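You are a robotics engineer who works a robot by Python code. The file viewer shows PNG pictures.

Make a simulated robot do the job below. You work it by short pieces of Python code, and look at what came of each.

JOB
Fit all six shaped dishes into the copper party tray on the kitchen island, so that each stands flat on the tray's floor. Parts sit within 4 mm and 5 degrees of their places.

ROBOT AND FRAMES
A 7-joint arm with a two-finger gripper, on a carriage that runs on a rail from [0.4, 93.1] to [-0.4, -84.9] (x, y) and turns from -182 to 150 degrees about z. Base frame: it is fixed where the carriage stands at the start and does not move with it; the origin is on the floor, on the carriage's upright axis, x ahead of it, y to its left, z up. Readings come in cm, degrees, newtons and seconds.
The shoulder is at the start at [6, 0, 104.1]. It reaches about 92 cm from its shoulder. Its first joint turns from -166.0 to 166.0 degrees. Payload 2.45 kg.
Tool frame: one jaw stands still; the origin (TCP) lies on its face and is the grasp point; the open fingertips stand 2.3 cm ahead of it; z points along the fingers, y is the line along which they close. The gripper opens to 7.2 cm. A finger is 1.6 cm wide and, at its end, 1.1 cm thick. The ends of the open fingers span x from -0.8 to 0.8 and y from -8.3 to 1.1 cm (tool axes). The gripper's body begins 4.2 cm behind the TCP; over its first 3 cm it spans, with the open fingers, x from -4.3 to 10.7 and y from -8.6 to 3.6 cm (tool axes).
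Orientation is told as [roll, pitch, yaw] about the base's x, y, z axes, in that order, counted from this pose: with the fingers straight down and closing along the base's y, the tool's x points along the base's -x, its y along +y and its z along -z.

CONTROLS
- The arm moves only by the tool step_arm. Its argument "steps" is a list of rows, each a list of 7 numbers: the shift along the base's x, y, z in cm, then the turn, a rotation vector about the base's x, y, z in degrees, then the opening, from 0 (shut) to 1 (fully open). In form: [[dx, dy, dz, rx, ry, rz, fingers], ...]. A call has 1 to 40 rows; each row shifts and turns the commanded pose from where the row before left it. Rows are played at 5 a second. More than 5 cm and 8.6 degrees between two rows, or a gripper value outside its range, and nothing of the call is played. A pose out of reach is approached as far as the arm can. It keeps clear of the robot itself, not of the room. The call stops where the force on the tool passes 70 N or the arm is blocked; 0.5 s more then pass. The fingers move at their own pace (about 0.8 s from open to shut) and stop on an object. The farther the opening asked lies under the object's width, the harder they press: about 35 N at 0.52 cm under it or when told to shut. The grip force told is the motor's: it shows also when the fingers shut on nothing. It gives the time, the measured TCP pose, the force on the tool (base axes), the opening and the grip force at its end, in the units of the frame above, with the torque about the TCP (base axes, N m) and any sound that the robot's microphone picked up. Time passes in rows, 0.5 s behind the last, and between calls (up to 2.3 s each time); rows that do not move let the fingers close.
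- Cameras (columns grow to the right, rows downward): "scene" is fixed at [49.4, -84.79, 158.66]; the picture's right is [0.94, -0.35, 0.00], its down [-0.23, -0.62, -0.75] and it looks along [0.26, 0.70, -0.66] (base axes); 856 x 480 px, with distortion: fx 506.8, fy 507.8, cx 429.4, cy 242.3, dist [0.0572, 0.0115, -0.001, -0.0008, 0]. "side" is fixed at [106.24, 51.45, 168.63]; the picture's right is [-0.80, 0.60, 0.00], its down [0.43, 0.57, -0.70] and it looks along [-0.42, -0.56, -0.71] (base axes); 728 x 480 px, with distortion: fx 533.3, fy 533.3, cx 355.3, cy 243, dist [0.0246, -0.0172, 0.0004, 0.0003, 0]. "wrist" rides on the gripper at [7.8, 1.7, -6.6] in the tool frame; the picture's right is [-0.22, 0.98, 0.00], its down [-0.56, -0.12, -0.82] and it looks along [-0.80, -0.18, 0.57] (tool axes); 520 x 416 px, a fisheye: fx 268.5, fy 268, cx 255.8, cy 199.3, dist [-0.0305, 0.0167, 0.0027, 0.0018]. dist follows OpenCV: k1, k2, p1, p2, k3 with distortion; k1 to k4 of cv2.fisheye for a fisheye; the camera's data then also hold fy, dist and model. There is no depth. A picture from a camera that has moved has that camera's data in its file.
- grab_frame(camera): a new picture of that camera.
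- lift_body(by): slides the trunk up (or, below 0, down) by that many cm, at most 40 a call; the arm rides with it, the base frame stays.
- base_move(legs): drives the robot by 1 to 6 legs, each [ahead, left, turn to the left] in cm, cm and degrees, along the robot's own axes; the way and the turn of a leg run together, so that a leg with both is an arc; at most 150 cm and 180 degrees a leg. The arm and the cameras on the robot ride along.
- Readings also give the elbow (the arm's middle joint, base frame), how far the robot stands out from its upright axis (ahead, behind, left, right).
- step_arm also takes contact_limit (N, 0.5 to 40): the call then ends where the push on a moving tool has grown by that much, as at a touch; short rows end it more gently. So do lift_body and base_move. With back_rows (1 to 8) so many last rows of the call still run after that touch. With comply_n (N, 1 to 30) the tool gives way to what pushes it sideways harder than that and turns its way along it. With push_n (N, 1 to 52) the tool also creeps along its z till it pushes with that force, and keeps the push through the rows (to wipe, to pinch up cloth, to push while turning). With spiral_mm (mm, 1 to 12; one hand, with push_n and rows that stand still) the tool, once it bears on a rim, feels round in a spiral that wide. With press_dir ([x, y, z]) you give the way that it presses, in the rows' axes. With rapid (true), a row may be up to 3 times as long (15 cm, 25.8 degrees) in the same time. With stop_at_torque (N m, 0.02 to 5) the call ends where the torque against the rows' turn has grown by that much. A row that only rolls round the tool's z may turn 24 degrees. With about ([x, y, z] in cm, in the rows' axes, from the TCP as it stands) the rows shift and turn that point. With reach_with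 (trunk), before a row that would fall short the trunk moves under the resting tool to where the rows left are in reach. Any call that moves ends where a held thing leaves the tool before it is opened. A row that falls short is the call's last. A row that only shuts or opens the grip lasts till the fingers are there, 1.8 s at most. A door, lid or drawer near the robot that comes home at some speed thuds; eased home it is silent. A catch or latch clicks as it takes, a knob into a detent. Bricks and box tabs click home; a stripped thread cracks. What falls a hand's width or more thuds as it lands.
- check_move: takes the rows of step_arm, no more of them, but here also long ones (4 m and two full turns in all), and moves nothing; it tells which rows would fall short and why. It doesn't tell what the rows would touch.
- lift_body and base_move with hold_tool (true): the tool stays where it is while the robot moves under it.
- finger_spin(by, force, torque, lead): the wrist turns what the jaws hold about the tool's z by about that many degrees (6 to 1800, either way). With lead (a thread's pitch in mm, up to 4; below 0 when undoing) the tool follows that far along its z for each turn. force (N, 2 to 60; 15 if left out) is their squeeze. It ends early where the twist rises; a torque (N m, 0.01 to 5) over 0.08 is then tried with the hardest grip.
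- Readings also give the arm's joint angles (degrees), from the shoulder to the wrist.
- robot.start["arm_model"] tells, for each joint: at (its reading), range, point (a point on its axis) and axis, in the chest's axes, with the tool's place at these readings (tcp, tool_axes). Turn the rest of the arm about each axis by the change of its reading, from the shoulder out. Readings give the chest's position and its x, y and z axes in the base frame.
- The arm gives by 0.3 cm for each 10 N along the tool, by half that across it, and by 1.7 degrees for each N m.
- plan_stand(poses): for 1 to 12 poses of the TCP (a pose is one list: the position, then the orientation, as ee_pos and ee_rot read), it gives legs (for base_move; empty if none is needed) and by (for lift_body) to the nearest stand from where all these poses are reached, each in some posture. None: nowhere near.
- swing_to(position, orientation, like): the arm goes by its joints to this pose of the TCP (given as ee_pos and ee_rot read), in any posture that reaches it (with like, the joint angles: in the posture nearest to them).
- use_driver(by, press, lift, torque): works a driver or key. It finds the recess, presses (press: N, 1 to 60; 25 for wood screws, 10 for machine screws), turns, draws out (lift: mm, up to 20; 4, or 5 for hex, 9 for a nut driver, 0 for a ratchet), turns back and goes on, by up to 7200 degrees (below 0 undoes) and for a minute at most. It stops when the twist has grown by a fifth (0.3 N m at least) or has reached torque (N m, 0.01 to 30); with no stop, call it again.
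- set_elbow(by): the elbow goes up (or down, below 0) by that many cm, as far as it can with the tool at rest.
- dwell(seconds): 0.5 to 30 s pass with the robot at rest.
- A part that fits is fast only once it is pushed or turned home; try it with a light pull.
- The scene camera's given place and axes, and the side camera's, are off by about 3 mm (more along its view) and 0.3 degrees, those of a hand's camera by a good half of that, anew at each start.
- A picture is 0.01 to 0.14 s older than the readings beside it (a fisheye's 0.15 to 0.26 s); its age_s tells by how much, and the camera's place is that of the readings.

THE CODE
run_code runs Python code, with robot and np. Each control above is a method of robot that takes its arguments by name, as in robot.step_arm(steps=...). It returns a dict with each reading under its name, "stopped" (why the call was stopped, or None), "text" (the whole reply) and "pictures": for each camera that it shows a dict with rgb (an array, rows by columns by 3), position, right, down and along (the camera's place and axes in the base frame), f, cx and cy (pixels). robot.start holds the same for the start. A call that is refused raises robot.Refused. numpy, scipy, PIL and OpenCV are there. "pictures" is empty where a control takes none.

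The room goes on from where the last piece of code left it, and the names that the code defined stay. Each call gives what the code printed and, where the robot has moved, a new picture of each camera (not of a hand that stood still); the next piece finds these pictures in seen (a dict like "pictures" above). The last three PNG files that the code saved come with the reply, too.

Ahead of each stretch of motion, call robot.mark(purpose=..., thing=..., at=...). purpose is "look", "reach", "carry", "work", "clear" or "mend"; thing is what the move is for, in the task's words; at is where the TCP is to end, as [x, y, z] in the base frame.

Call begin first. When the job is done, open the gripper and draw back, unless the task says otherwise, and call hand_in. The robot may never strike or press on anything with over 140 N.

Request:
begin()

```text
The code runs in /workdir/runs/start0.
time: 0.0
ee_pos: [27.6, -34.94, 111.84]
ee_rot: [0.0, 0.1, 0.0]
ft_force: [0.8, -0.7, -1.0]
torque: [-0.03, 0.02, 0.01]
opening: 7.22
grip_force: 0.1
joint angles: [79.0, 11.5, 24.3, 110.2, -24.7, 69.8, -71.7]
elbow: [9.72, -10.77, 143.3]
trunk travel left (down, up): [-52.4, 6.6]
robot x, y, heading: [-0.13, 0.36, 0.1]
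stands out: [33.7, 22.8, 114.2, 105.9]
chest position: [0.0, -0.0, 104.21]
chest axes: [[1.0, 0.0, 0.0], [0.0, 1.0, 0.0], [0.0, 0.0, 1.0]]
at 0 s; pictures: scene, wrist, side
```

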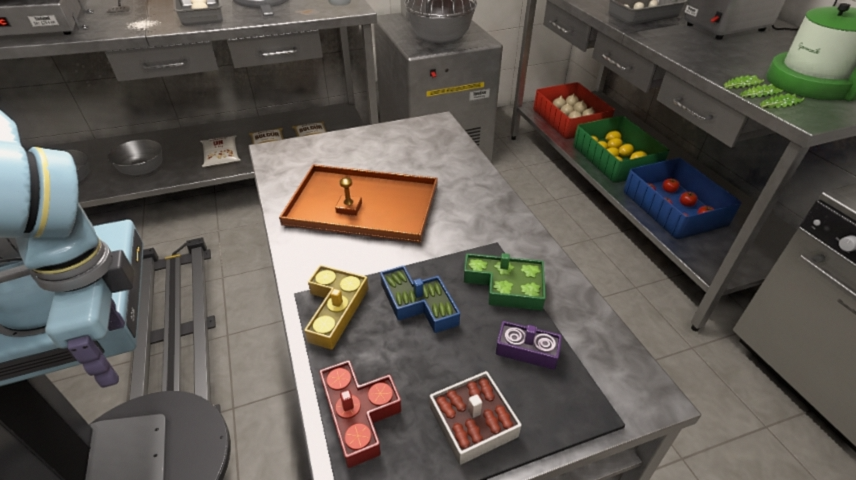

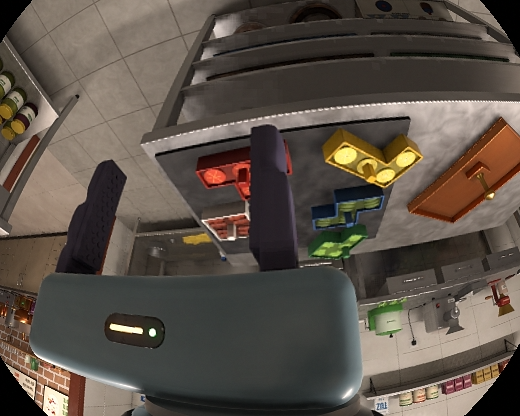

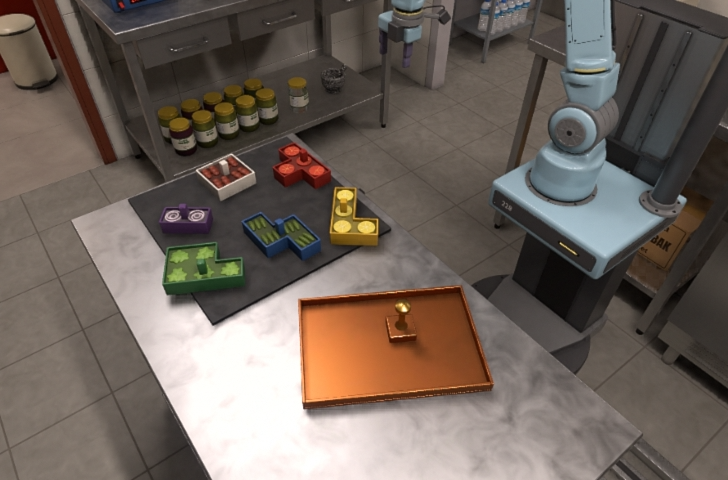

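```python
from PIL import Image
import cv2, json
print(robot.start.keys())
for k,v in robot.start.items():
    if k not in ('pictures','text'): print(k, v)
P=robot.start['pictures']
for c in P:
    print(c,{k:v for k,v in P[c].items() if k!='rgb'})
    Image.fromarray(P[c]['rgb']).save(f'{c}0.png')
def crop(img,x0,y0,x1,y1,s,name):
    im=cv2.resize(img[y0:y1,x0:x1],None,fx=s,fy=s,interpolation=cv2.INTER_CUBIC)
    Image.fromarray(im).save(name)
crop(P['scene']['rgb'],270,240,590,480,4,'a.png')
crop(P['side']['rgb'],140,130,400,320,5,'b.png')
crop(P['side']['rgb'],280,270,510,420,5,'c.png')
```

```text
dict_keys(['stopped', 'text', 'time', 'ee_pos', 'ee_rot', 'ft_force', 'torque', 'opening', 'grip_force', 'joint angles', 'elbow', 'trunk travel left (down, up)', 'robot x, y, heading', 'stands out', 'chest position', 'chest axes', 'pictures', 'arm_model'])
stopped None
time 0.0
ee_pos [27.6, -34.94, 111.84]
ee_rot [0.0, 0.1, 0.0]
ft_force [0.8, -0.7, -1.0]
torque [-0.03, 0.02, 0.01]
opening 7.22
grip_force 0.1
joint angles [79.0, 11.5, 24.3, 110.2, -24.7, 69.8, -71.7]
elbow [9.72, -10.77, 143.3]
trunk travel left (down, up) [-52.4, 6.6]
robot x, y, heading [-0.13, 0.36, 0.1]
stands out [33.7, 22.8, 114.2, 105.9]
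chest position [0.0, -0.0, 104.21]
chest axes [[1.0, 0.0, 0.0], [0.0, 1.0, 0.0], [0.0, 0.0, 1.0]]
arm_model {'at': [79.04, 11.54, 24.25, 110.16, -24.72, 69.81, -71.66], 'range': [[-164.0, 164.0], [-84.0, 118.0], [-147.0, 147.0], [2.0, 147.0], [-164.0, 164.0], [-164.0, 164.0], [-172.0, 172.0]], 'point': [[6.0, 0.0, -16.84], [6.0, 0.0, 0.0], [6.46, -2.39, 11.93], [9.74, -11.03, 39.07], [16.07, -19.86, 37.07], [27.64, -34.9, 25.85], [27.64, -34.9, 18.85]], 'axis': [[0.0, 0.0, -1.0], [0.9818, 0.19, 0.0], [0.038, -0.1964, 0.9798], [0.8186, 0.5684, 0.0822], [0.5248, -0.6823, -0.5089], [0.8219, 0.2723, -0.5003], [0.0, -0.0002, -1.0]], 'slides': [False, False, False, False, False, False, False], 'tcp': [27.64, -34.91, 7.69], 'tool_axes': [[-1.0, 0.0001, 0.0], [0.0001, 1.0, -0.0002], [0.0, -0.0002, -1.0]]}
scene {'position': array([ 49.4 , -84.79, 158.66]), 'right': array([ 0.9366, -0.3504,  0.    ]), 'down': array([-0.2317, -0.6193, -0.7502]), 'along': array([ 0.2629,  0.7026, -0.6613]), 'f': 506.8, 'cx': 429.4, 'cy': 242.3, 'fy': 507.8, 'dist': array([ 0.0572,  0.0115, -0.001 , -0.0008,  0.    ]), 'model': 'radial', 'age_s': 0.09}
wrist {'position': array([ 19.8 , -33.24, 118.4 ]), 'right': array([ 2.184e-01,  9.759e-01, -7.000e-04]), 'down': array([ 0.5607, -0.1249,  0.8186]), 'along': array([ 0.7987, -0.1792, -0.5744]), 'f': 268.5, 'cx': 255.8, 'cy': 199.3, 'fy': 268.0, 'dist': array([-0.0305,  0.0167,  0.0027,  0.0018]), 'model': 'fisheye', 'age_s': 0.174}
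side {'position': array([106.24,  51.45, 168.63]), 'right': array([-0.8004,  0.5994,  0.    ]), 'down': array([ 0.4264,  0.5694, -0.7028]), 'along': array([-0.4213, -0.5626, -0.7114]), 'f': 533.3, 'cx': 355.3, 'cy': 243.0, 'fy': 533.3, 'dist': array([ 0.0246, -0.0172,  0.0004,  0.0003,  0.    ]), 'model': 'radial', 'age_s': 0.122}
at 0 s; pictures: a.png, b.png, c.png
```

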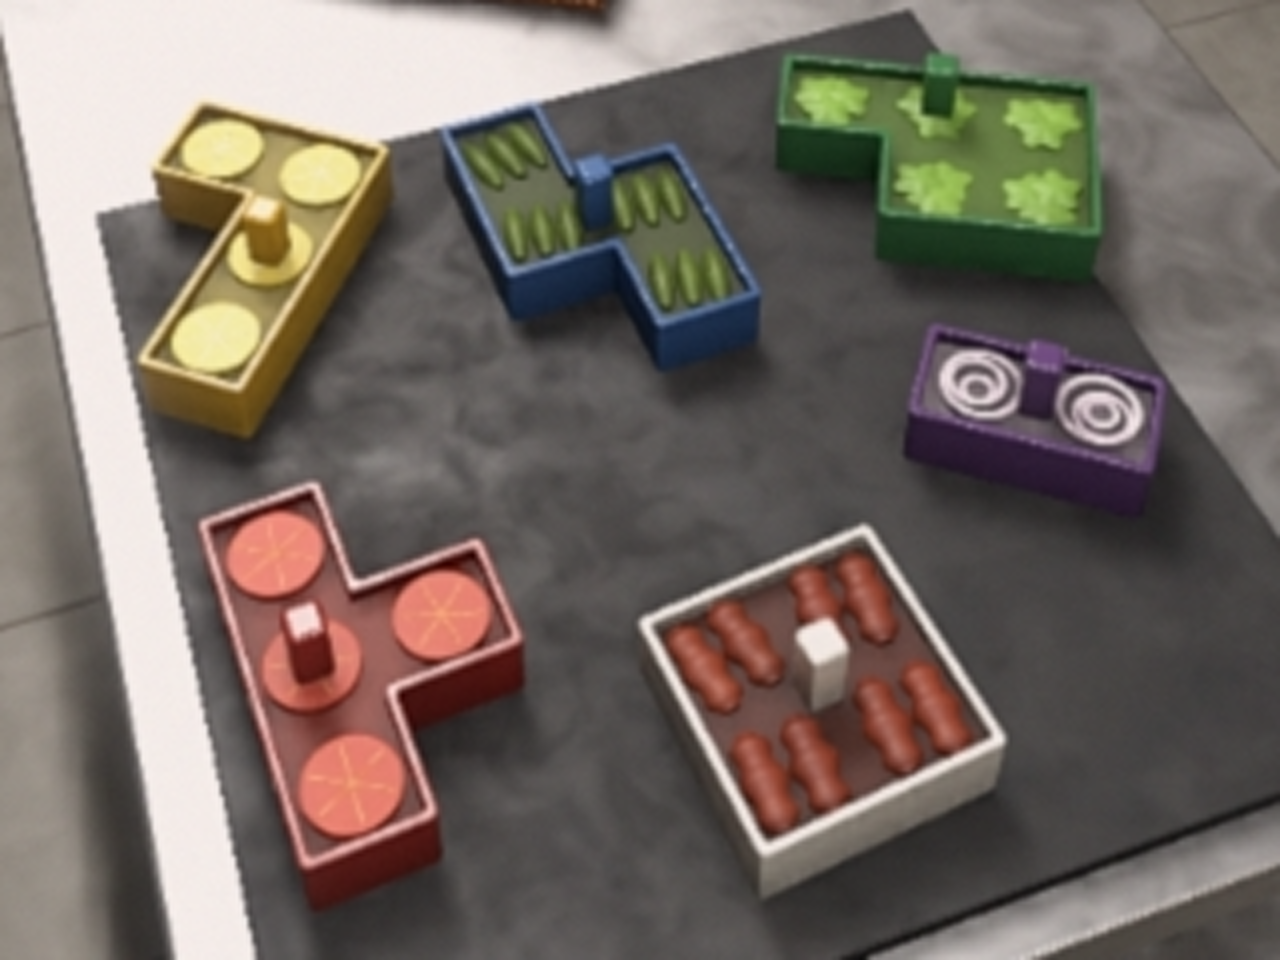

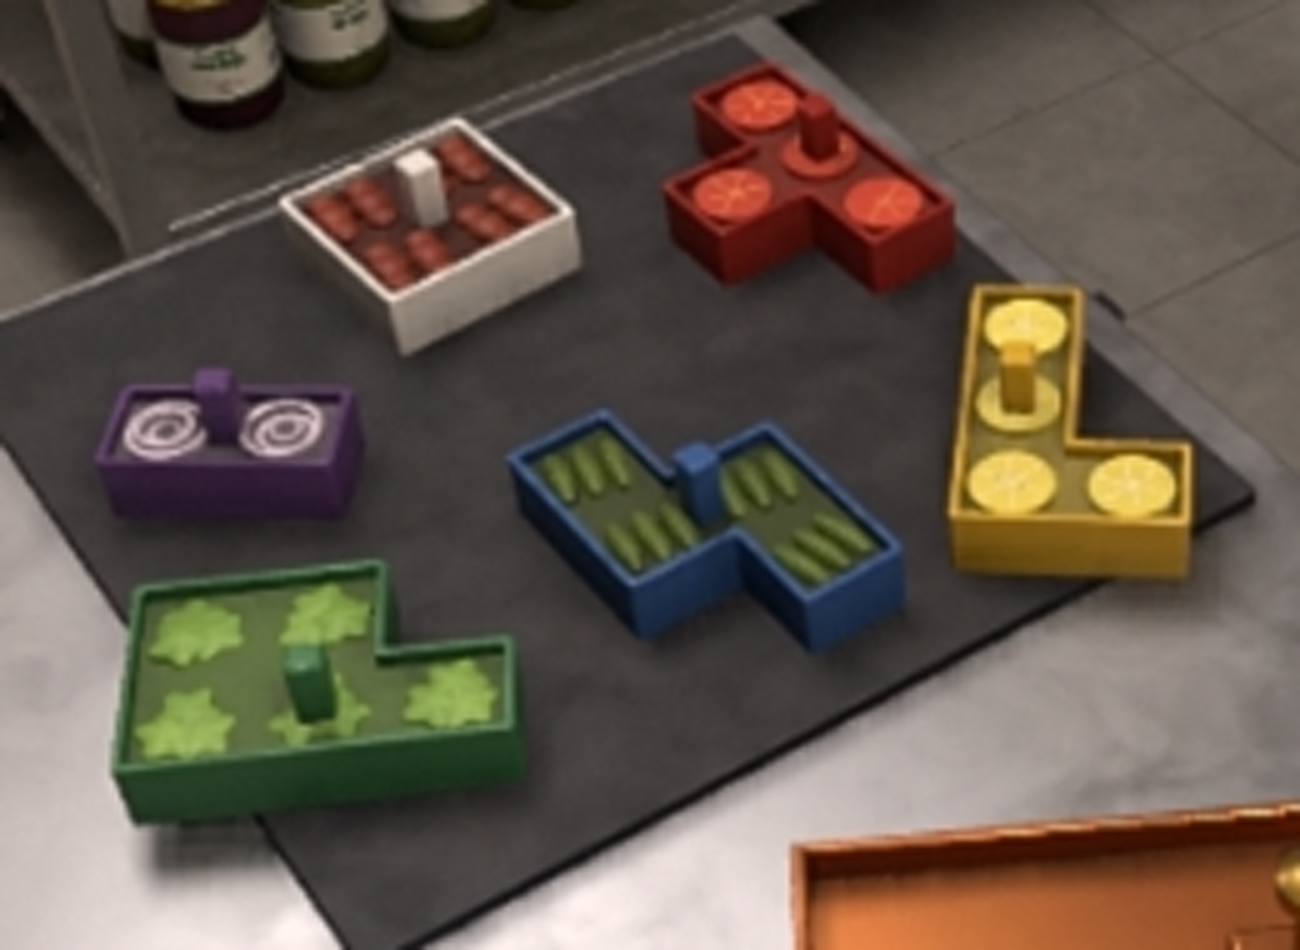

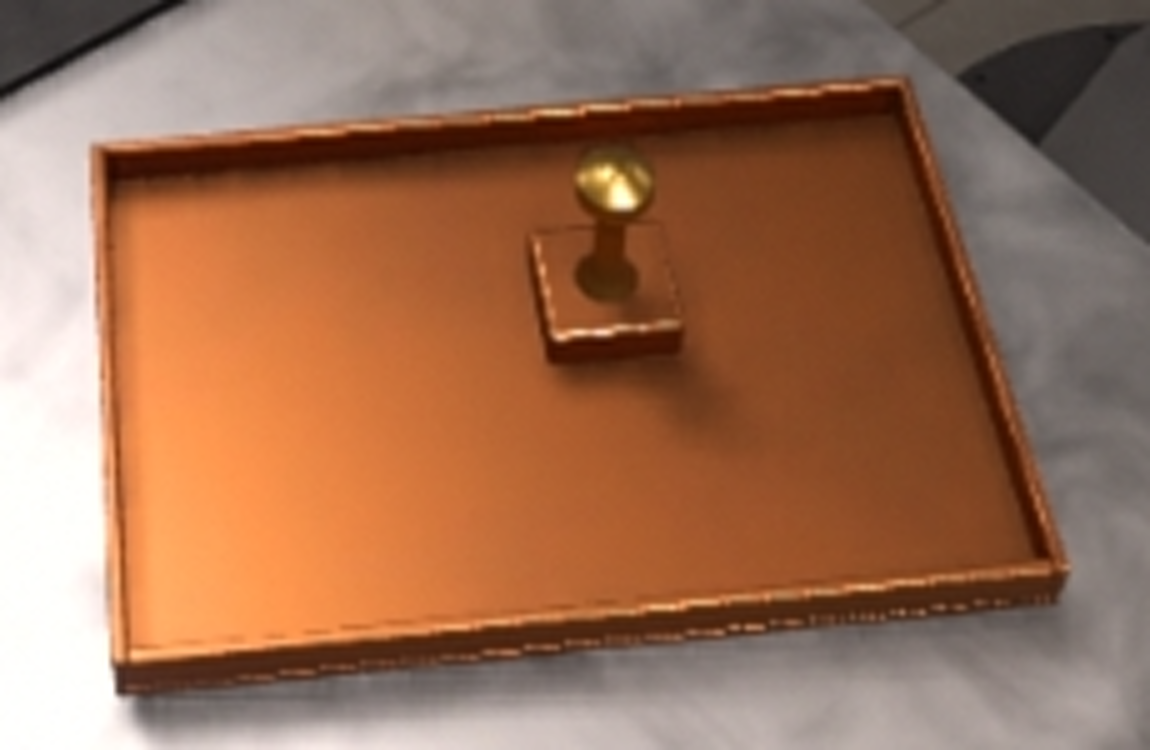

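```python
import numpy as np, cv2
from scipy.spatial.transform import Rotation as Rot
from scipy.optimize import least_squares
def camR(c):
    R=np.array([c['right'],c['down'],c['along']],float)
    u,s,vt=np.linalg.svd(R); return u@vt
def Kof(c): return np.array([[c['f'],0,c['cx']],[0,c['fy'],c['cy']],[0,0,1.]])
def proj(c,X):
    X=np.atleast_2d(np.array(X,float)); Y=(X-c['position'])@camR(c).T
    d=c['dist']
    if c['model']=='fisheye':
        r=np.hypot(Y[:,0],Y[:,1]); th=np.arctan2(r,Y[:,2])
        td=th*(1+d[0]*th**2+d[1]*th**4+d[2]*th**6+d[3]*th**8)
        x=Y[:,0]/np.maximum(r,1e-9)*td; y=Y[:,1]/np.maximum(r,1e-9)*td
    else:
        a=Y[:,0]/Y[:,2]; b=Y[:,1]/Y[:,2]; r2=a*a+b*b
        k=1+d[0]*r2+d[1]*r2**2+d[4]*r2**3
        x=a*k+2*d[2]*a*b+d[3]*(r2+2*a*a); y=b*k+d[2]*(r2+2*b*b)+2*d[3]*a*b
    return np.stack([c['f']*x+c['cx'],c['fy']*y+c['cy']],1)
def ray(c,uv):
    uv=np.atleast_2d(np.array(uv,float))
    if c['model']=='fisheye':
        x=(uv[:,0]-c['cx'])/c['f']; y=(uv[:,1]-c['cy'])/c['fy']; td=np.hypot(x,y); th=td.copy(); d=c['dist']
        for i in range(20): th=td/(1+d[0]*th**2+d[1]*th**4+d[2]*th**6+d[3]*th**8)
        v=np.stack([np.sin(th)*x/np.maximum(td,1e-9),np.sin(th)*y/np.maximum(td,1e-9),np.cos(th)],1)
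    else:
        n=cv2.undistortPoints(uv.reshape(-1,1,2),Kof(c),np.array(c['dist'])).reshape(-1,2)
        v=np.c_[n,np.ones(len(n))]; v/=np.linalg.norm(v,axis=1)[:,None]
    return v@camR(c)
def onz(c,uv,z):
    v=ray(c,uv); t=(z-c['position'][2])/v[:,2]; return c['position']+v*t[:,None]
def tri(obs):
    A=np.zeros((3,3)); b=np.zeros(3)
    for c,uv in obs:
        v=ray(c,uv)[0]; M=np.eye(3)-np.outer(v,v); A+=M; b+=M@c['position']
    X=np.linalg.solve(A,b)
    return X,[np.round(proj(c,X)[0]-uv,1) for c,uv in obs]
S0=P['scene']; D0=P['side']; W0=P['wrist']
def A_(x,y): return (270+(x+.5)/4-.5,240+(y+.5)/4-.5)
def B_(x,y): return (140+(x+.5)/5-.5,130+(y+.5)/5-.5)
def C_(x,y): return (280+(x+.5)/5-.5,270+(y+.5)/5-.5)
pairs={'W1':(A_(640,622),B_(575,205)),'W2':(A_(866,525),B_(393,300)),'W3':(A_(1004,738),B_(281,200)),'W4':(A_(762,853),B_(459,118)),
'Wk':(A_(820,640),B_(415,163)),'Yk':(A_(262,208),B_(1017,350)),'Rk':(A_(303,617),B_(817,104)),'Bk':(A_(594,168),B_(696,455)),'Gk':(A_(942,65),B_(305,657)),'Pk':(A_(1046,352),B_(214,378)),
'Y1':(A_(201,102),B_(1193,515)),'Y2':(A_(388,146),B_(948,514)),'Y3':(A_(240,390),B_(973,285)),'Y4':(A_(139,360),B_(1084,287)),
'mat':(A_(98,213),B_(1254,492))}
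for k,(a,b) in pairs.items():
    X,e=tri([(S0,a),(D0,b)]); print(k,X.round(2),e)
crop(S0['rgb'],270,150,450,260,7,'a.png')
crop(W0['rgb'],180,100,520,280,4,'b.png')
```

```text
W1 [ 64.39 -44.7   89.97] [array([-0.3, -0. ]), array([-0.2,  0. ])]
W2 [ 74.43 -43.7   89.75] [array([ 0.1, -0. ]), array([ 0., -0.])]
W3 [ 75.29 -53.63  89.79] [array([ 0.4, -0. ]), array([ 0.3, -0. ])]
W4 [ 65.36 -54.49  89.8 ] [array([0.4, 0. ]), array([ 0.2, -0. ])]
Wk [ 69.94 -49.11  92.31] [array([ 0.8, -0. ]), array([ 0.5, -0. ])]
Yk [ 55.38 -21.    92.52] [array([-0.2, -0. ]), array([-0.2,  0.1])]
Rk [ 52.38 -41.61  92.46] [array([-0., -0.]), array([-0.,  0.])]
Bk [ 70.01 -23.75  92.39] [array([-0.2, -0. ]), array([-0.2,  0. ])]
Gk [ 88.04 -23.03  92.27] [array([ 0., -0.]), array([ 0., -0.])]
Pk [ 84.05 -40.3   92.43] [array([ 0.1, -0. ]), array([0.1, 0. ])]
Y1 [ 54.19 -10.39  89.92] [array([-1.4, -0.3]), array([-1.2,  0.5])]
Y2 [ 62.13 -16.65  89.89] [array([0., 0.]), array([ 0., -0.])]
Y3 [ 52.51 -28.45  89.89] [array([0., 0.]), array([ 0., -0.])]
Y4 [ 48.68 -25.25  89.9 ] [array([-1. , -0.2]), array([-0.7,  0.3])]
mat [ 48.5  -12.65  86.4 ] [array([-0.2, -0. ]), array([-0.1,  0.1])]
at 0 s; pictures: a.png, b.png
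```

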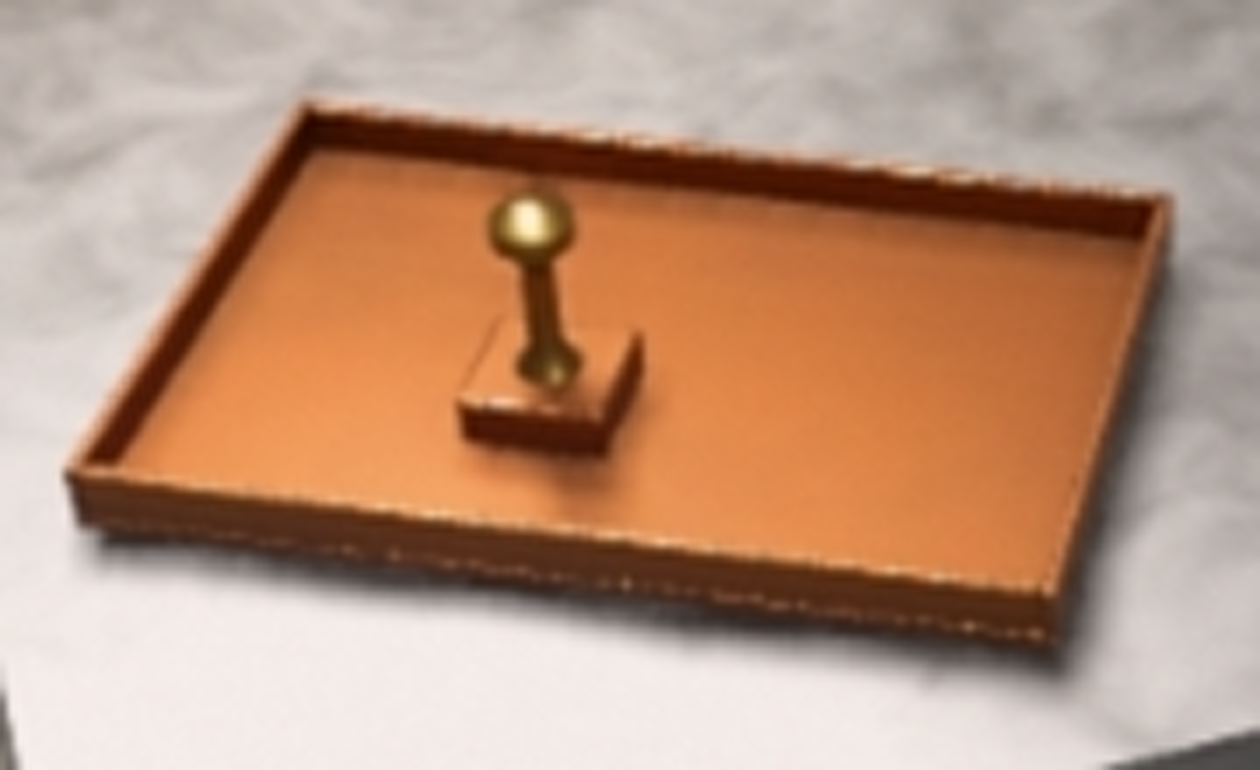

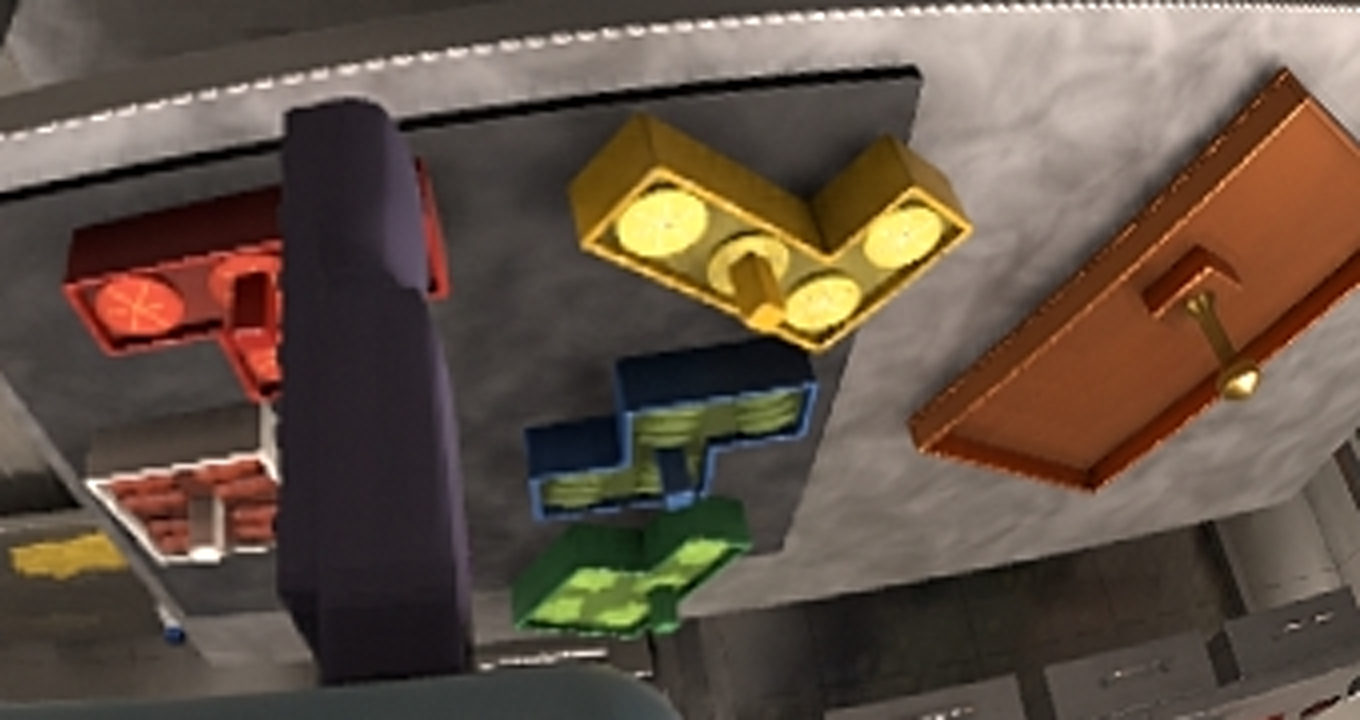

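```python
def grab(cam,n=1):
    ims=[]
    for i in range(n):
        r=robot.grab_frame(camera=cam); c=r['pictures'][cam]; ims.append(c['rgb'].astype(float))
    c=dict(c); c['rgb']=np.clip(np.mean(ims,0)+.5,0,255).astype(np.uint8); c['flt']=np.mean(ims,0); return c
S0=grab('scene',6); D0=grab('side',6); W0=grab('wrist',4)
def E_(x,y): return (270+(x+.5)/7-.5,150+(y+.5)/7-.5)
def F_(x,y): return (180+(x+.5)/4-.5,100+(y+.5)/4-.5)
pairs={'T1':(E_(66,472),C_(908,77)),'T2':(E_(303,102),C_(1069,568)),'T3':(E_(1172,197),C_(111,662)),'T4':(E_(1057,597),C_(91,146)),
'ball':(E_(532,226),C_(615,183)),'b1':(E_(458,403),C_(665,222)),'b2':(E_(606,417),C_(528,232)),'b3':(E_(641,332),C_(549,339))}
for k,(a,b) in pairs.items():
    X,e=tri([(S0,a),(D0,b)]); print(k,X.round(2),e, proj(W0,X).round(1))
print(F_(1300,100),F_(922,450),F_(1095,491),F_(1241,381))
def rect(c,z,x0,x1,y0,y1,s):
    # top view: right = +x, up = +y
    xs=x0+(np.arange(int((x1-x0)*s))+.5)/s; ys=y1-(np.arange(int((y1-y0)*s))+.5)/s
    X,Y=np.meshgrid(xs,ys); uv=proj(c,np.c_[X.ravel(),Y.ravel(),np.full(X.size,z)]).reshape(X.shape+(2,)).astype(np.float32)
    return cv2.remap(c['rgb'],uv[...,0],uv[...,1],cv2.INTER_CUBIC)
a=rect(S0,89.85,40,100,-60,35,11); b=rect(D0,89.85,40,100,-60,35,11)
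Image.fromarray(np.hstack([a,b])).save('a.png')
```

```text
T1 [49.09  9.63 88.29] [array([-0.5, -0.2]), array([-0.5,  0.3])] [[508.8 128.2]]
T2 [60.12 28.23 88.36] [array([-0.5, -0.2]), array([-0.7,  0.3])] [[537.4 159.9]]
T3 [87.52 11.83 88.2 ] [array([-0.1, -0. ]), array([-0.1,  0. ])] [[453.8 224.9]]
T4 [76.48 -6.84 88.06] [array([-0.3, -0. ]), array([-0.3,  0.1])] [[410.7 214.1]]
ball [64.73  9.8  93.79] [array([-0.4, -0.1]), array([-0.5,  0.2])] [[491.  197.8]]
b1 [61.38  9.15 88.12] [array([-0.8, -0.2]), array([-0.9,  0.4])] [[484.5 168.7]]
b2 [65.74  6.52 88.24] [array([-0.4, -0.1]), array([-0.5,  0.2])] [[469.4 182.3]]
b3 [68.06 10.66 88.18] [array([-0.2, -0. ]), array([-0.2,  0.1])] [[478.  186.2]]
(504.625, 124.625) (410.125, 212.125) (453.375, 222.375) (489.875, 194.875)
at 0 s; pictures: a.png
```

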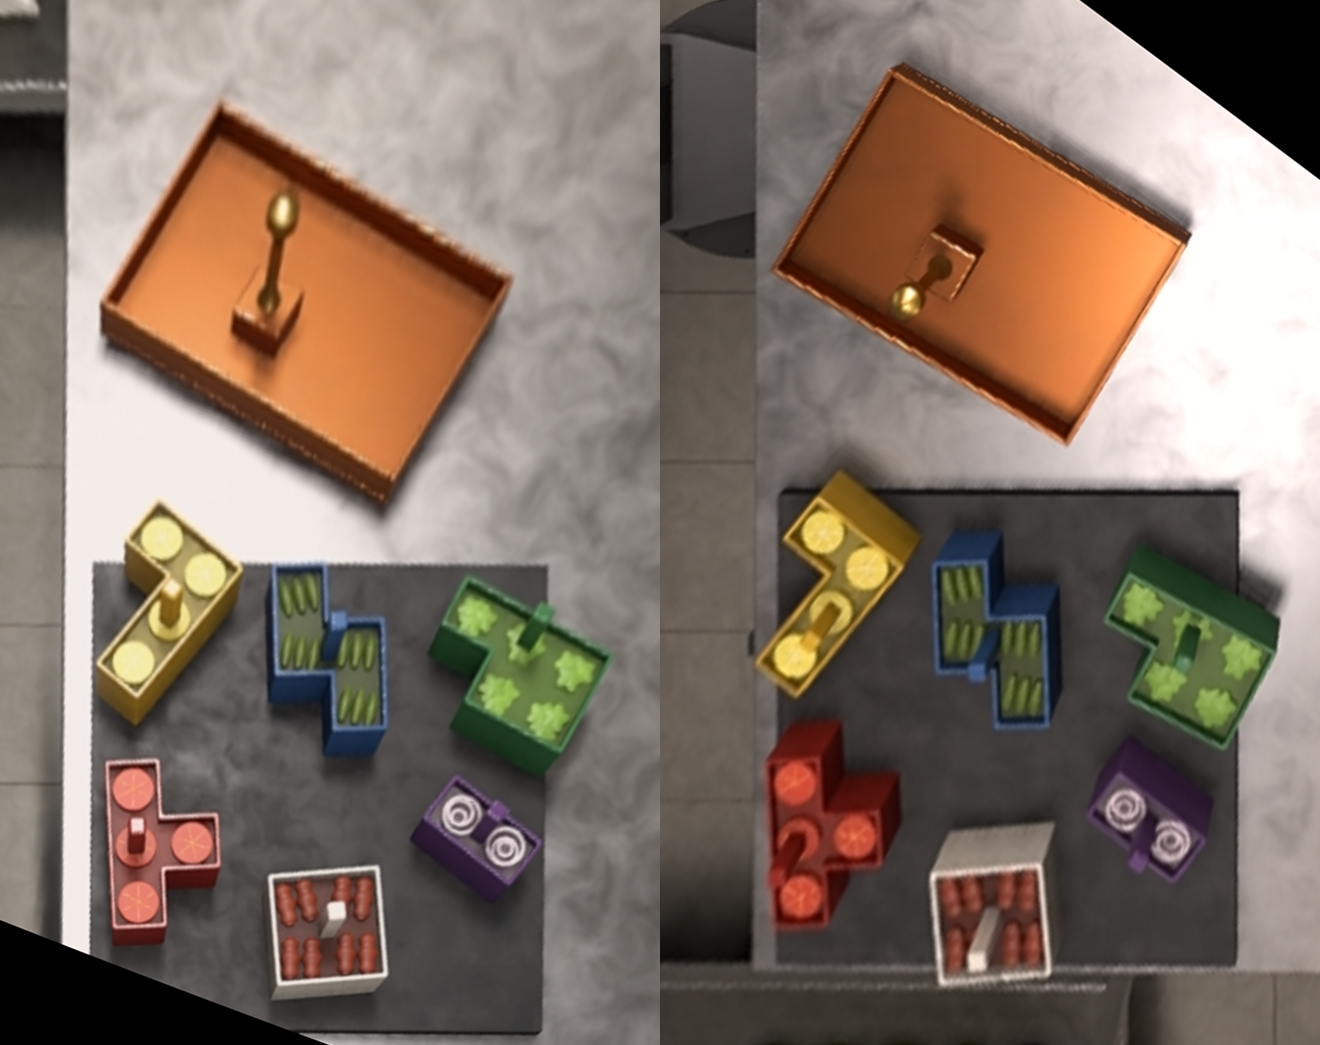

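```python
import itertools
# cells relative to own frame, knob position (cell units), rough pose
DISH={'Y':dict(cells=[(0,0),(1,0),(2,0),(2,1)],knob=(1,0),pos=(55.38,-21.0),yaw=51.),
'B':dict(cells=[(0,2),(0,1),(1,1),(1,0)],knob=(.5,1),pos=(70.01,-23.75),yaw=1.),
'G':dict(cells=[(0,1),(1,1),(2,1),(1,0),(2,0)],knob=(1,1),pos=(88.04,-23.03),yaw=-30.),
'R':dict(cells=[(0,0),(0,1),(0,2),(1,1)],knob=(0,1),pos=(52.38,-41.61),yaw=2.),
'W':dict(cells=[(0,0),(0,1),(1,0),(1,1)],knob=(.5,.5),pos=(69.94,-49.11),yaw=5.),
'P':dict(cells=[(0,0),(1,0)],knob=(.5,0),pos=(84.05,-40.3),yaw=-38.)}
def rk(p,k):
    x,y=p
    for i in range(k): x,y=-y,x
    return (x,y)
pl={}
for n,d in DISH.items():
    L={}
    for k in range(4):
        cs=[rk(c,k) for c in d['cells']]; kn=rk(d['knob'],k)
        for ox in range(-4,10):
            for oy in range(-4,8):
                s=frozenset((x+ox,y+oy) for x,y in cs)
                if all(0<=x<6 and 0<=y<4 and (x,y)!=(2,1) for x,y in s): L.setdefault(s,[]).append((k,(kn[0]+ox,kn[1]+oy)))
    pl[n]=L
sols=[]
def rec(names,used,cur):
    if not names: sols.append(dict(cur)); return
    n=names[0]
    for s in pl[n]:
        if not s&used: rec(names[1:],used|s,cur+[(n,s)])
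rec(list('GYBRWP'),frozenset(),[])
u=np.array([np.cos(np.radians(-31)),np.sin(np.radians(-31))]); v=np.array([-u[1],u[0]]); TC=np.array([68.3,10.71])
for s in sols:
    g=[['#']*6 for _ in range(4)]
    for n,c in s.items():
        for x,y in c: g[y][x]=n
    print('\n'.join(' '.join(r) for r in g[::-1]))
    for n,c in s.items():
        kn=pl[n][c][0][1]; print('  ',n,pl[n][c],(TC+u*(kn[0]-2.5)*5.1+v*(kn[1]-1.5)*5.1).round(1),[round((-31+90*k-DISH[n]['yaw']+180)%360-180) for k,_ in pl[n][c]])
for n,d in DISH.items():
    for k in range(4):
        yw=(d['yaw']+90*k+180)%360-180
        try:
            r=robot.plan_stand(poses=[[*d['pos'],92.5,0,0,yw]]); print(n,yw,r['text'] if r else r)
        except Exception as e: print(n,yw,e)
```

```text
G G W W P P
G G W W B B
G R # B B Y
R R R Y Y Y
   G [(1, (0, 2))] [58.7 19.5] [89]
   Y [(0, (4, 0))] [70.9  0.2] [-82]
   B [(1, (4, 1.5)), (3, (4, 1.5))] [74.9  6.8] [58, -122]
   R [(1, (1, 0))] [57.8  8.1] [57]
   W [(0, (2.5, 2.5)), (1, (2.5, 2.5)), (2, (2.5, 2.5)), (3, (2.5, 2.5))] [70.9 15.1] [-36, 54, 144, -126]
   P [(0, (4.5, 3)), (2, (4.5, 3))] [81. 12.] [7, -173]
Y 51.0 legs: []
by: 0.0
Y 141.0 legs: []
by: 0.0
Y -129.0 legs: []
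by: 0.0
Y -39.0 legs: []
by: 0.0
B 1.0 legs: [[-0.06, -15.41, 0.0]]
by: 0.0
B 91.0 legs: [[-0.06, -15.41, 0.0]]
by: 0.0
B -179.0 legs: [[-0.06, -15.41, 0.0]]
by: 0.0
B -89.0 legs: [[-0.06, -15.41, 0.0]]
by: 0.0
G -30.0 legs: None
by: None
G 60.0 legs: None
by: None
G 150.0 legs: None
by: None
G -120.0 legs: None
by: None
R 2.0 legs: [[-0.03, -7.0, 0.0]]
by: 0.0
R 92.0 legs: [[-0.03, -7.0, 0.0]]
by: 0.0
R -178.0 legs: [[-0.03, -7.0, 0.0]]
by: 0.0
R -88.0 legs: [[-0.03, -7.0, 0.0]]
by: 0.0
W 5.0 legs: [[-0.16, -37.91, 0.0]]
by: 0.0
W 95.0 legs: [[-0.16, -37.91, 0.0]]
by: 0.0
W -175.0 legs: [[-0.16, -37.91, 0.0]]
by: 0.0
W -85.0 legs: [[-0.16, -37.91, 0.0]]
by: 0.0
P -38.0 legs: None
by: None
P 52.0 legs: None
by: None
P 142.0 legs: None
by: None
P -128.0 legs: None
by: None
at 0 s; pictures: scene, wrist, side
```

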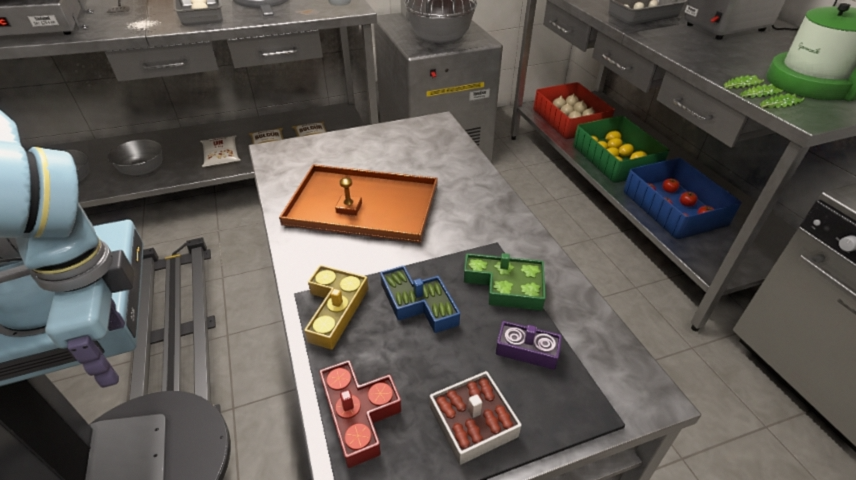

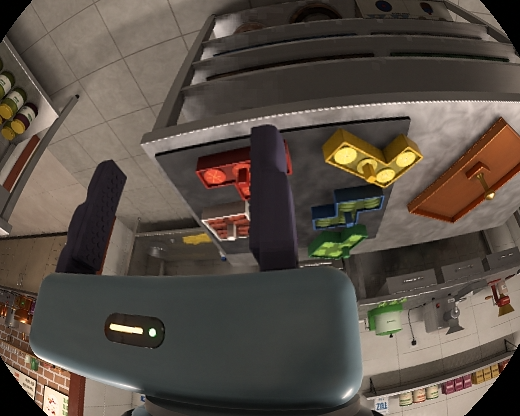

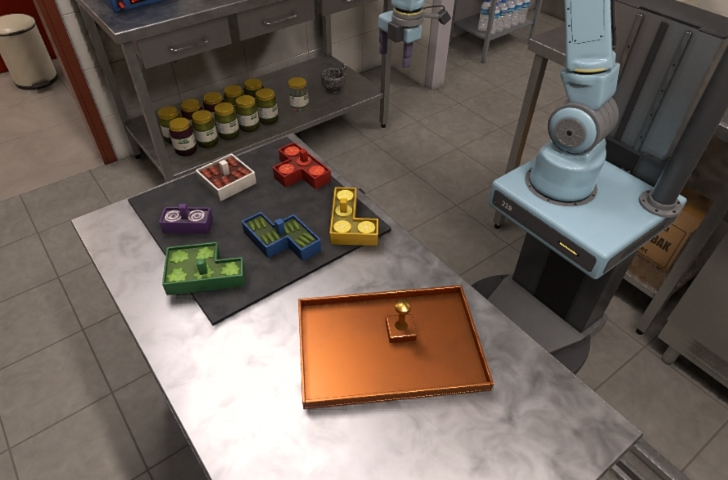

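```python
AM=robot.start['arm_model']
JA=np.array(AM['at']); JP=np.array(AM['point'],float); JX=np.array(AM['axis'],float); JX/=np.linalg.norm(JX,axis=1)[:,None]; JR=np.array(AM['range'])
R0=np.diag([-1.,1,-1])
def Rrpy(rpy): return Rot.from_euler('xyz',rpy,degrees=True).as_matrix()@R0
def rpyR(R): return Rot.from_matrix(R@R0).as_euler('xyz',degrees=True)
def fk(q,chest=(0,0,104.2),full=False):
    R=np.eye(3); t=np.zeros(3); pts=[]
    for i in range(7):
        pts.append(R@JP[i]+t+chest)
        Ri=Rot.from_rotvec(JX[i]*np.radians(q[i]-JA[i])).as_matrix()
        t=t+R@(JP[i]-Ri@JP[i]); R=R@Ri
    p=R@np.array(AM['tcp'])+t+chest; Rt=R@np.array(AM['tool_axes']).T
    return (p,Rt,pts) if full else (p,Rt)
for e in (2,5,10,15,20,25,30,40):
    p,R,pts=fk([0,60,0,e,0,60,0],full=True); print(e,np.linalg.norm(pts[5]-pts[1]).round(2),pts[3].round(1),pts[5].round(1),p.round(1),rpyR(R).round())
def Rtool(yaw,lean=0):
    # lean>0: fingers point toward the tool's +x side (camera side), i.e. camera is raised
    return Rrpy([0,lean,yaw])
print(Rtool(150,38).round(2))
def rows_to(p0,Ra,p1,Rb,f,n=1):
    rv=Rot.from_matrix(Rb@Ra.T).as_rotvec(degrees=True)
    return [[*((np.array(p1)-p0)/n),*(rv/n),f]]*n
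p0=np.array(robot.start['ee_pos']); Ra=Rrpy(robot.start['ee_rot'])
for x in (70,74,76,78,79,80):
    print(x,robot.check_move(steps=rows_to(p0,Ra,[x,0,92.5],Rtool(0),.5))['text'])
for n,yw,ls in (('G',150,(30,35,40,45,50,60)),('P',142,(20,25,30,35,40,50))):
    for l in ls:
        r=robot.plan_stand(poses=[[*DISH[n]['pos'],92.3,0,l,yw]]); print(n,l,r['legs'],r['by'])
```

```text
2 73.12 [ 43.1  -0.  121.2] [ 69.9  -0.  139.8] [ 86.3   3.9 133.1] [ 53. -53. -45.]
5 73.26 [ 43.1  -0.  121.2] [ 70.8  -0.  138.3] [ 86.9   3.9 130.8] [ 49. -50. -43.]
10 73.39 [ 43.1  -0.  121.2] [ 72.2  -0.  135.9] [ 87.5   3.9 126.9] [ 44. -47. -39.]
15 73.38 [ 43.1  -0.  121.2] [ 73.4  -0.  133.3] [ 87.9   3.9 123. ] [ 40. -43. -36.]
20 73.23 [ 43.1  -0.  121.2] [ 74.3  -0.  130.6] [ 87.9   3.9 119.1] [ 36. -39. -34.]
25 72.94 [ 43.1  -0.  121.2] [ 75.   -0.  127.8] [ 87.5   3.9 115.2] [ 33. -34. -32.]
30 72.52 [ 43.1  -0.  121.2] [ 75.5  -0.  125. ] [ 86.8   3.9 111.4] [ 30. -30. -30.]
40 71.27 [ 43.1  -0.  121.2] [ 75.6  -0.  119.3] [ 84.5   3.9 103.9] [ 25. -21. -28.]
[[ 0.68 -0.5   0.53]
 [-0.39 -0.87 -0.31]
 [ 0.62  0.   -0.79]]
70 every row is in reach
74 every row is in reach
76 every row is in reach
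78 every row is in reach
79 every row is in reach
80 would fall short: row 1 (row 1: the arm is stretched; short by 1.0 cm and 0.0 degrees; no clear posture reaches the last pose from here; it does with the tool turned by [21.0, -21.0, 0.0] degrees about the base axes; with reach_with the robot looks for a place from which the rows are in reach)
G 30 None None
G 35 None None
G 40 None None
G 45 None None
G 50 None None
G 60 [[-0.03, -7.0, 0.0]] 0.0
P 20 None None
P 25 None None
P 30 None None
P 35 None None
P 40 [[-0.1, -23.0, 0.0]] 0.0
P 50 [[-0.1, -23.0, 0.0]] 0.0
at 0 s; pictures: scene, wrist, side
```

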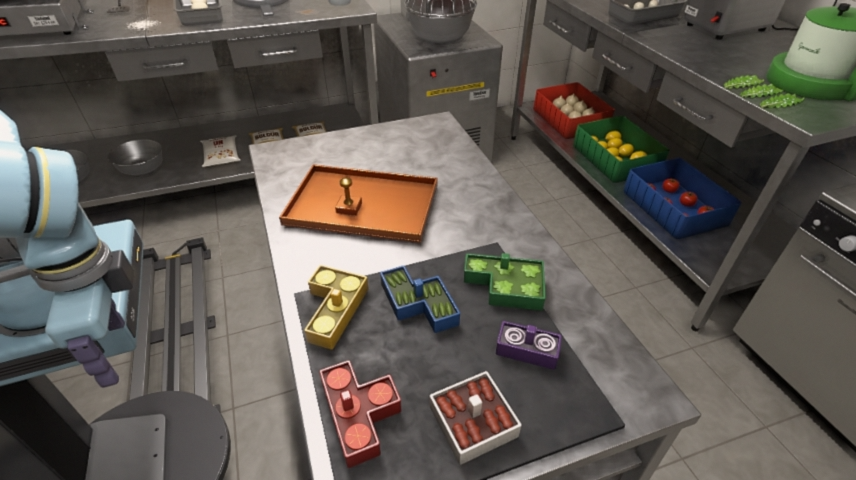

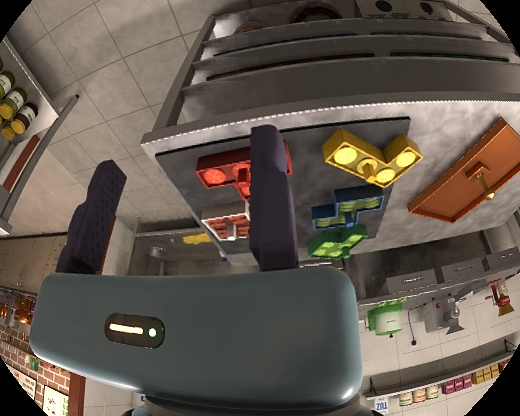

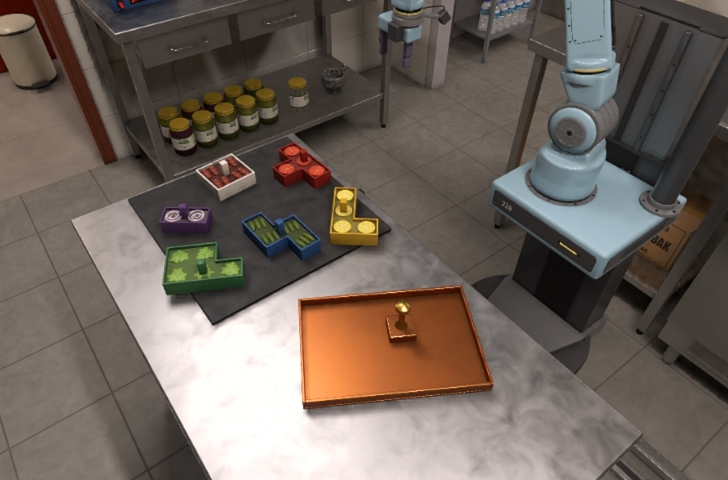

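```python
def ik(p,R,q0,chest=(0,0,104.2),w=0.002):
    def f(q):
        pp,RR=fk(q,chest); return np.r_[pp-p,Rot.from_matrix(RR@R.T).as_rotvec()*30,w*(q-q0)]
    r=least_squares(f,np.clip(q0,JR[:,0]+.1,JR[:,1]-.1),bounds=(JR[:,0],JR[:,1])); return r.x,np.linalg.norm(r.fun[:6])
def pathrows(wps,f=.5,nsub=4):
    # wps: (pos,yaw,lean)
    rows=[]
    for a,b in zip(wps[:-1],wps[1:]):
        n=max(1,int(np.ceil(abs(b[1]-a[1])/40)),nsub if abs(b[2]-a[2])>10 else 1)
        for i in range(n):
            s0,s1=i/n,(i+1)/n
            Ra=Rtool(a[1]+(b[1]-a[1])*s0,a[2]+(b[2]-a[2])*s0); Rb=Rtool(a[1]+(b[1]-a[1])*s1,a[2]+(b[2]-a[2])*s1)
            rows.append([*((np.array(b[0])-a[0])/n),*Rot.from_matrix(Rb@Ra.T).as_rotvec(degrees=True),f])
    return rows
for b in (-17,):
  sh=np.array([0,-b,0.])
  for y1,y2 in ((150,239),(-210,-121),(150,-121)):
    w=[(p0,0,0),(np.array([60,0,105.]),y1/2,0),(np.array([87.5,-23,97])+sh,y1,40),(np.array([88.04,-23,92.3])+sh,y1,40),(np.array([87,-23,101])+sh,y1,40),(np.array([58.7,19.5,101])+sh,y2,40),(np.array([58.7,19.5,92.3])+sh,y2,40)]
    rows=pathrows(w); print(b,y1,y2,len(rows),robot.check_move(steps=rows)['text'])
for yaw,pos in ((150,[88.04,-23,92.3]),(-121,[58.7,19.5,92.3])):
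  for j7 in (-150,150):
    for j3 in (-60,0,60):
        q,e=ik(np.array(pos),Rtool(yaw,40),np.array([0,60,j3,40,-j3,60,j7]),chest=(0,-17,104.2)); print(yaw,q.round(),round(e,2))
```

```text
-17 150 239 12 every row is in reach
-17 -210 -121 13 would fall short: row 8 (row 8: joint 7 at its end (1 is at the shoulder); short by 1.3 cm and 0.0 degrees; another posture of the arm reaches the last pose; with reach_with the robot looks for a place from which the rows are in reach)
-17 150 -121 16 would fall short: row 9, 10, 11, 12, 13, 14, 15 (row 9: the arm is stretched; short by 1.2 cm and 7.0 degrees; another posture of the arm reaches the last pose; with reach_with the robot looks for a place from which the rows are in reach)
150 [ -13.   79.  -56.   35.   29.   49. -172.] 0.0
150 [  -5.   74.  -19.   35.  -18.   44. -153.] 0.0
150 [   8.   75.   32.   35.  -81.   56. -137.] 0.0
150 [ -14.   97. -119.   37.   89.   73.  172.] 0.29
150 [ -14.   96. -118.   37.   88.   73.  172.] 0.29
150 [ -15.   96. -116.   37.   87.   72.  172.] 0.3
-121 [  -8.   50.   32.   99.  -46.    3. -172.] 0.0
-121 [  -8.   50.   32.   99.  -46.    3. -172.] 0.0
-121 [   7.   63.   60.   99. -100.   28. -145.] 0.0
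-121 [-54.  51. -37.  99.  89.  48.  59.] 0.0
-121 [-10.  49.  30.  99.  -3.   2. 146.] 0.0
-121 [ -9.  49.  31.  99. -29.   3. 172.] 0.0
at 0 s; pictures: scene, wrist, side
```

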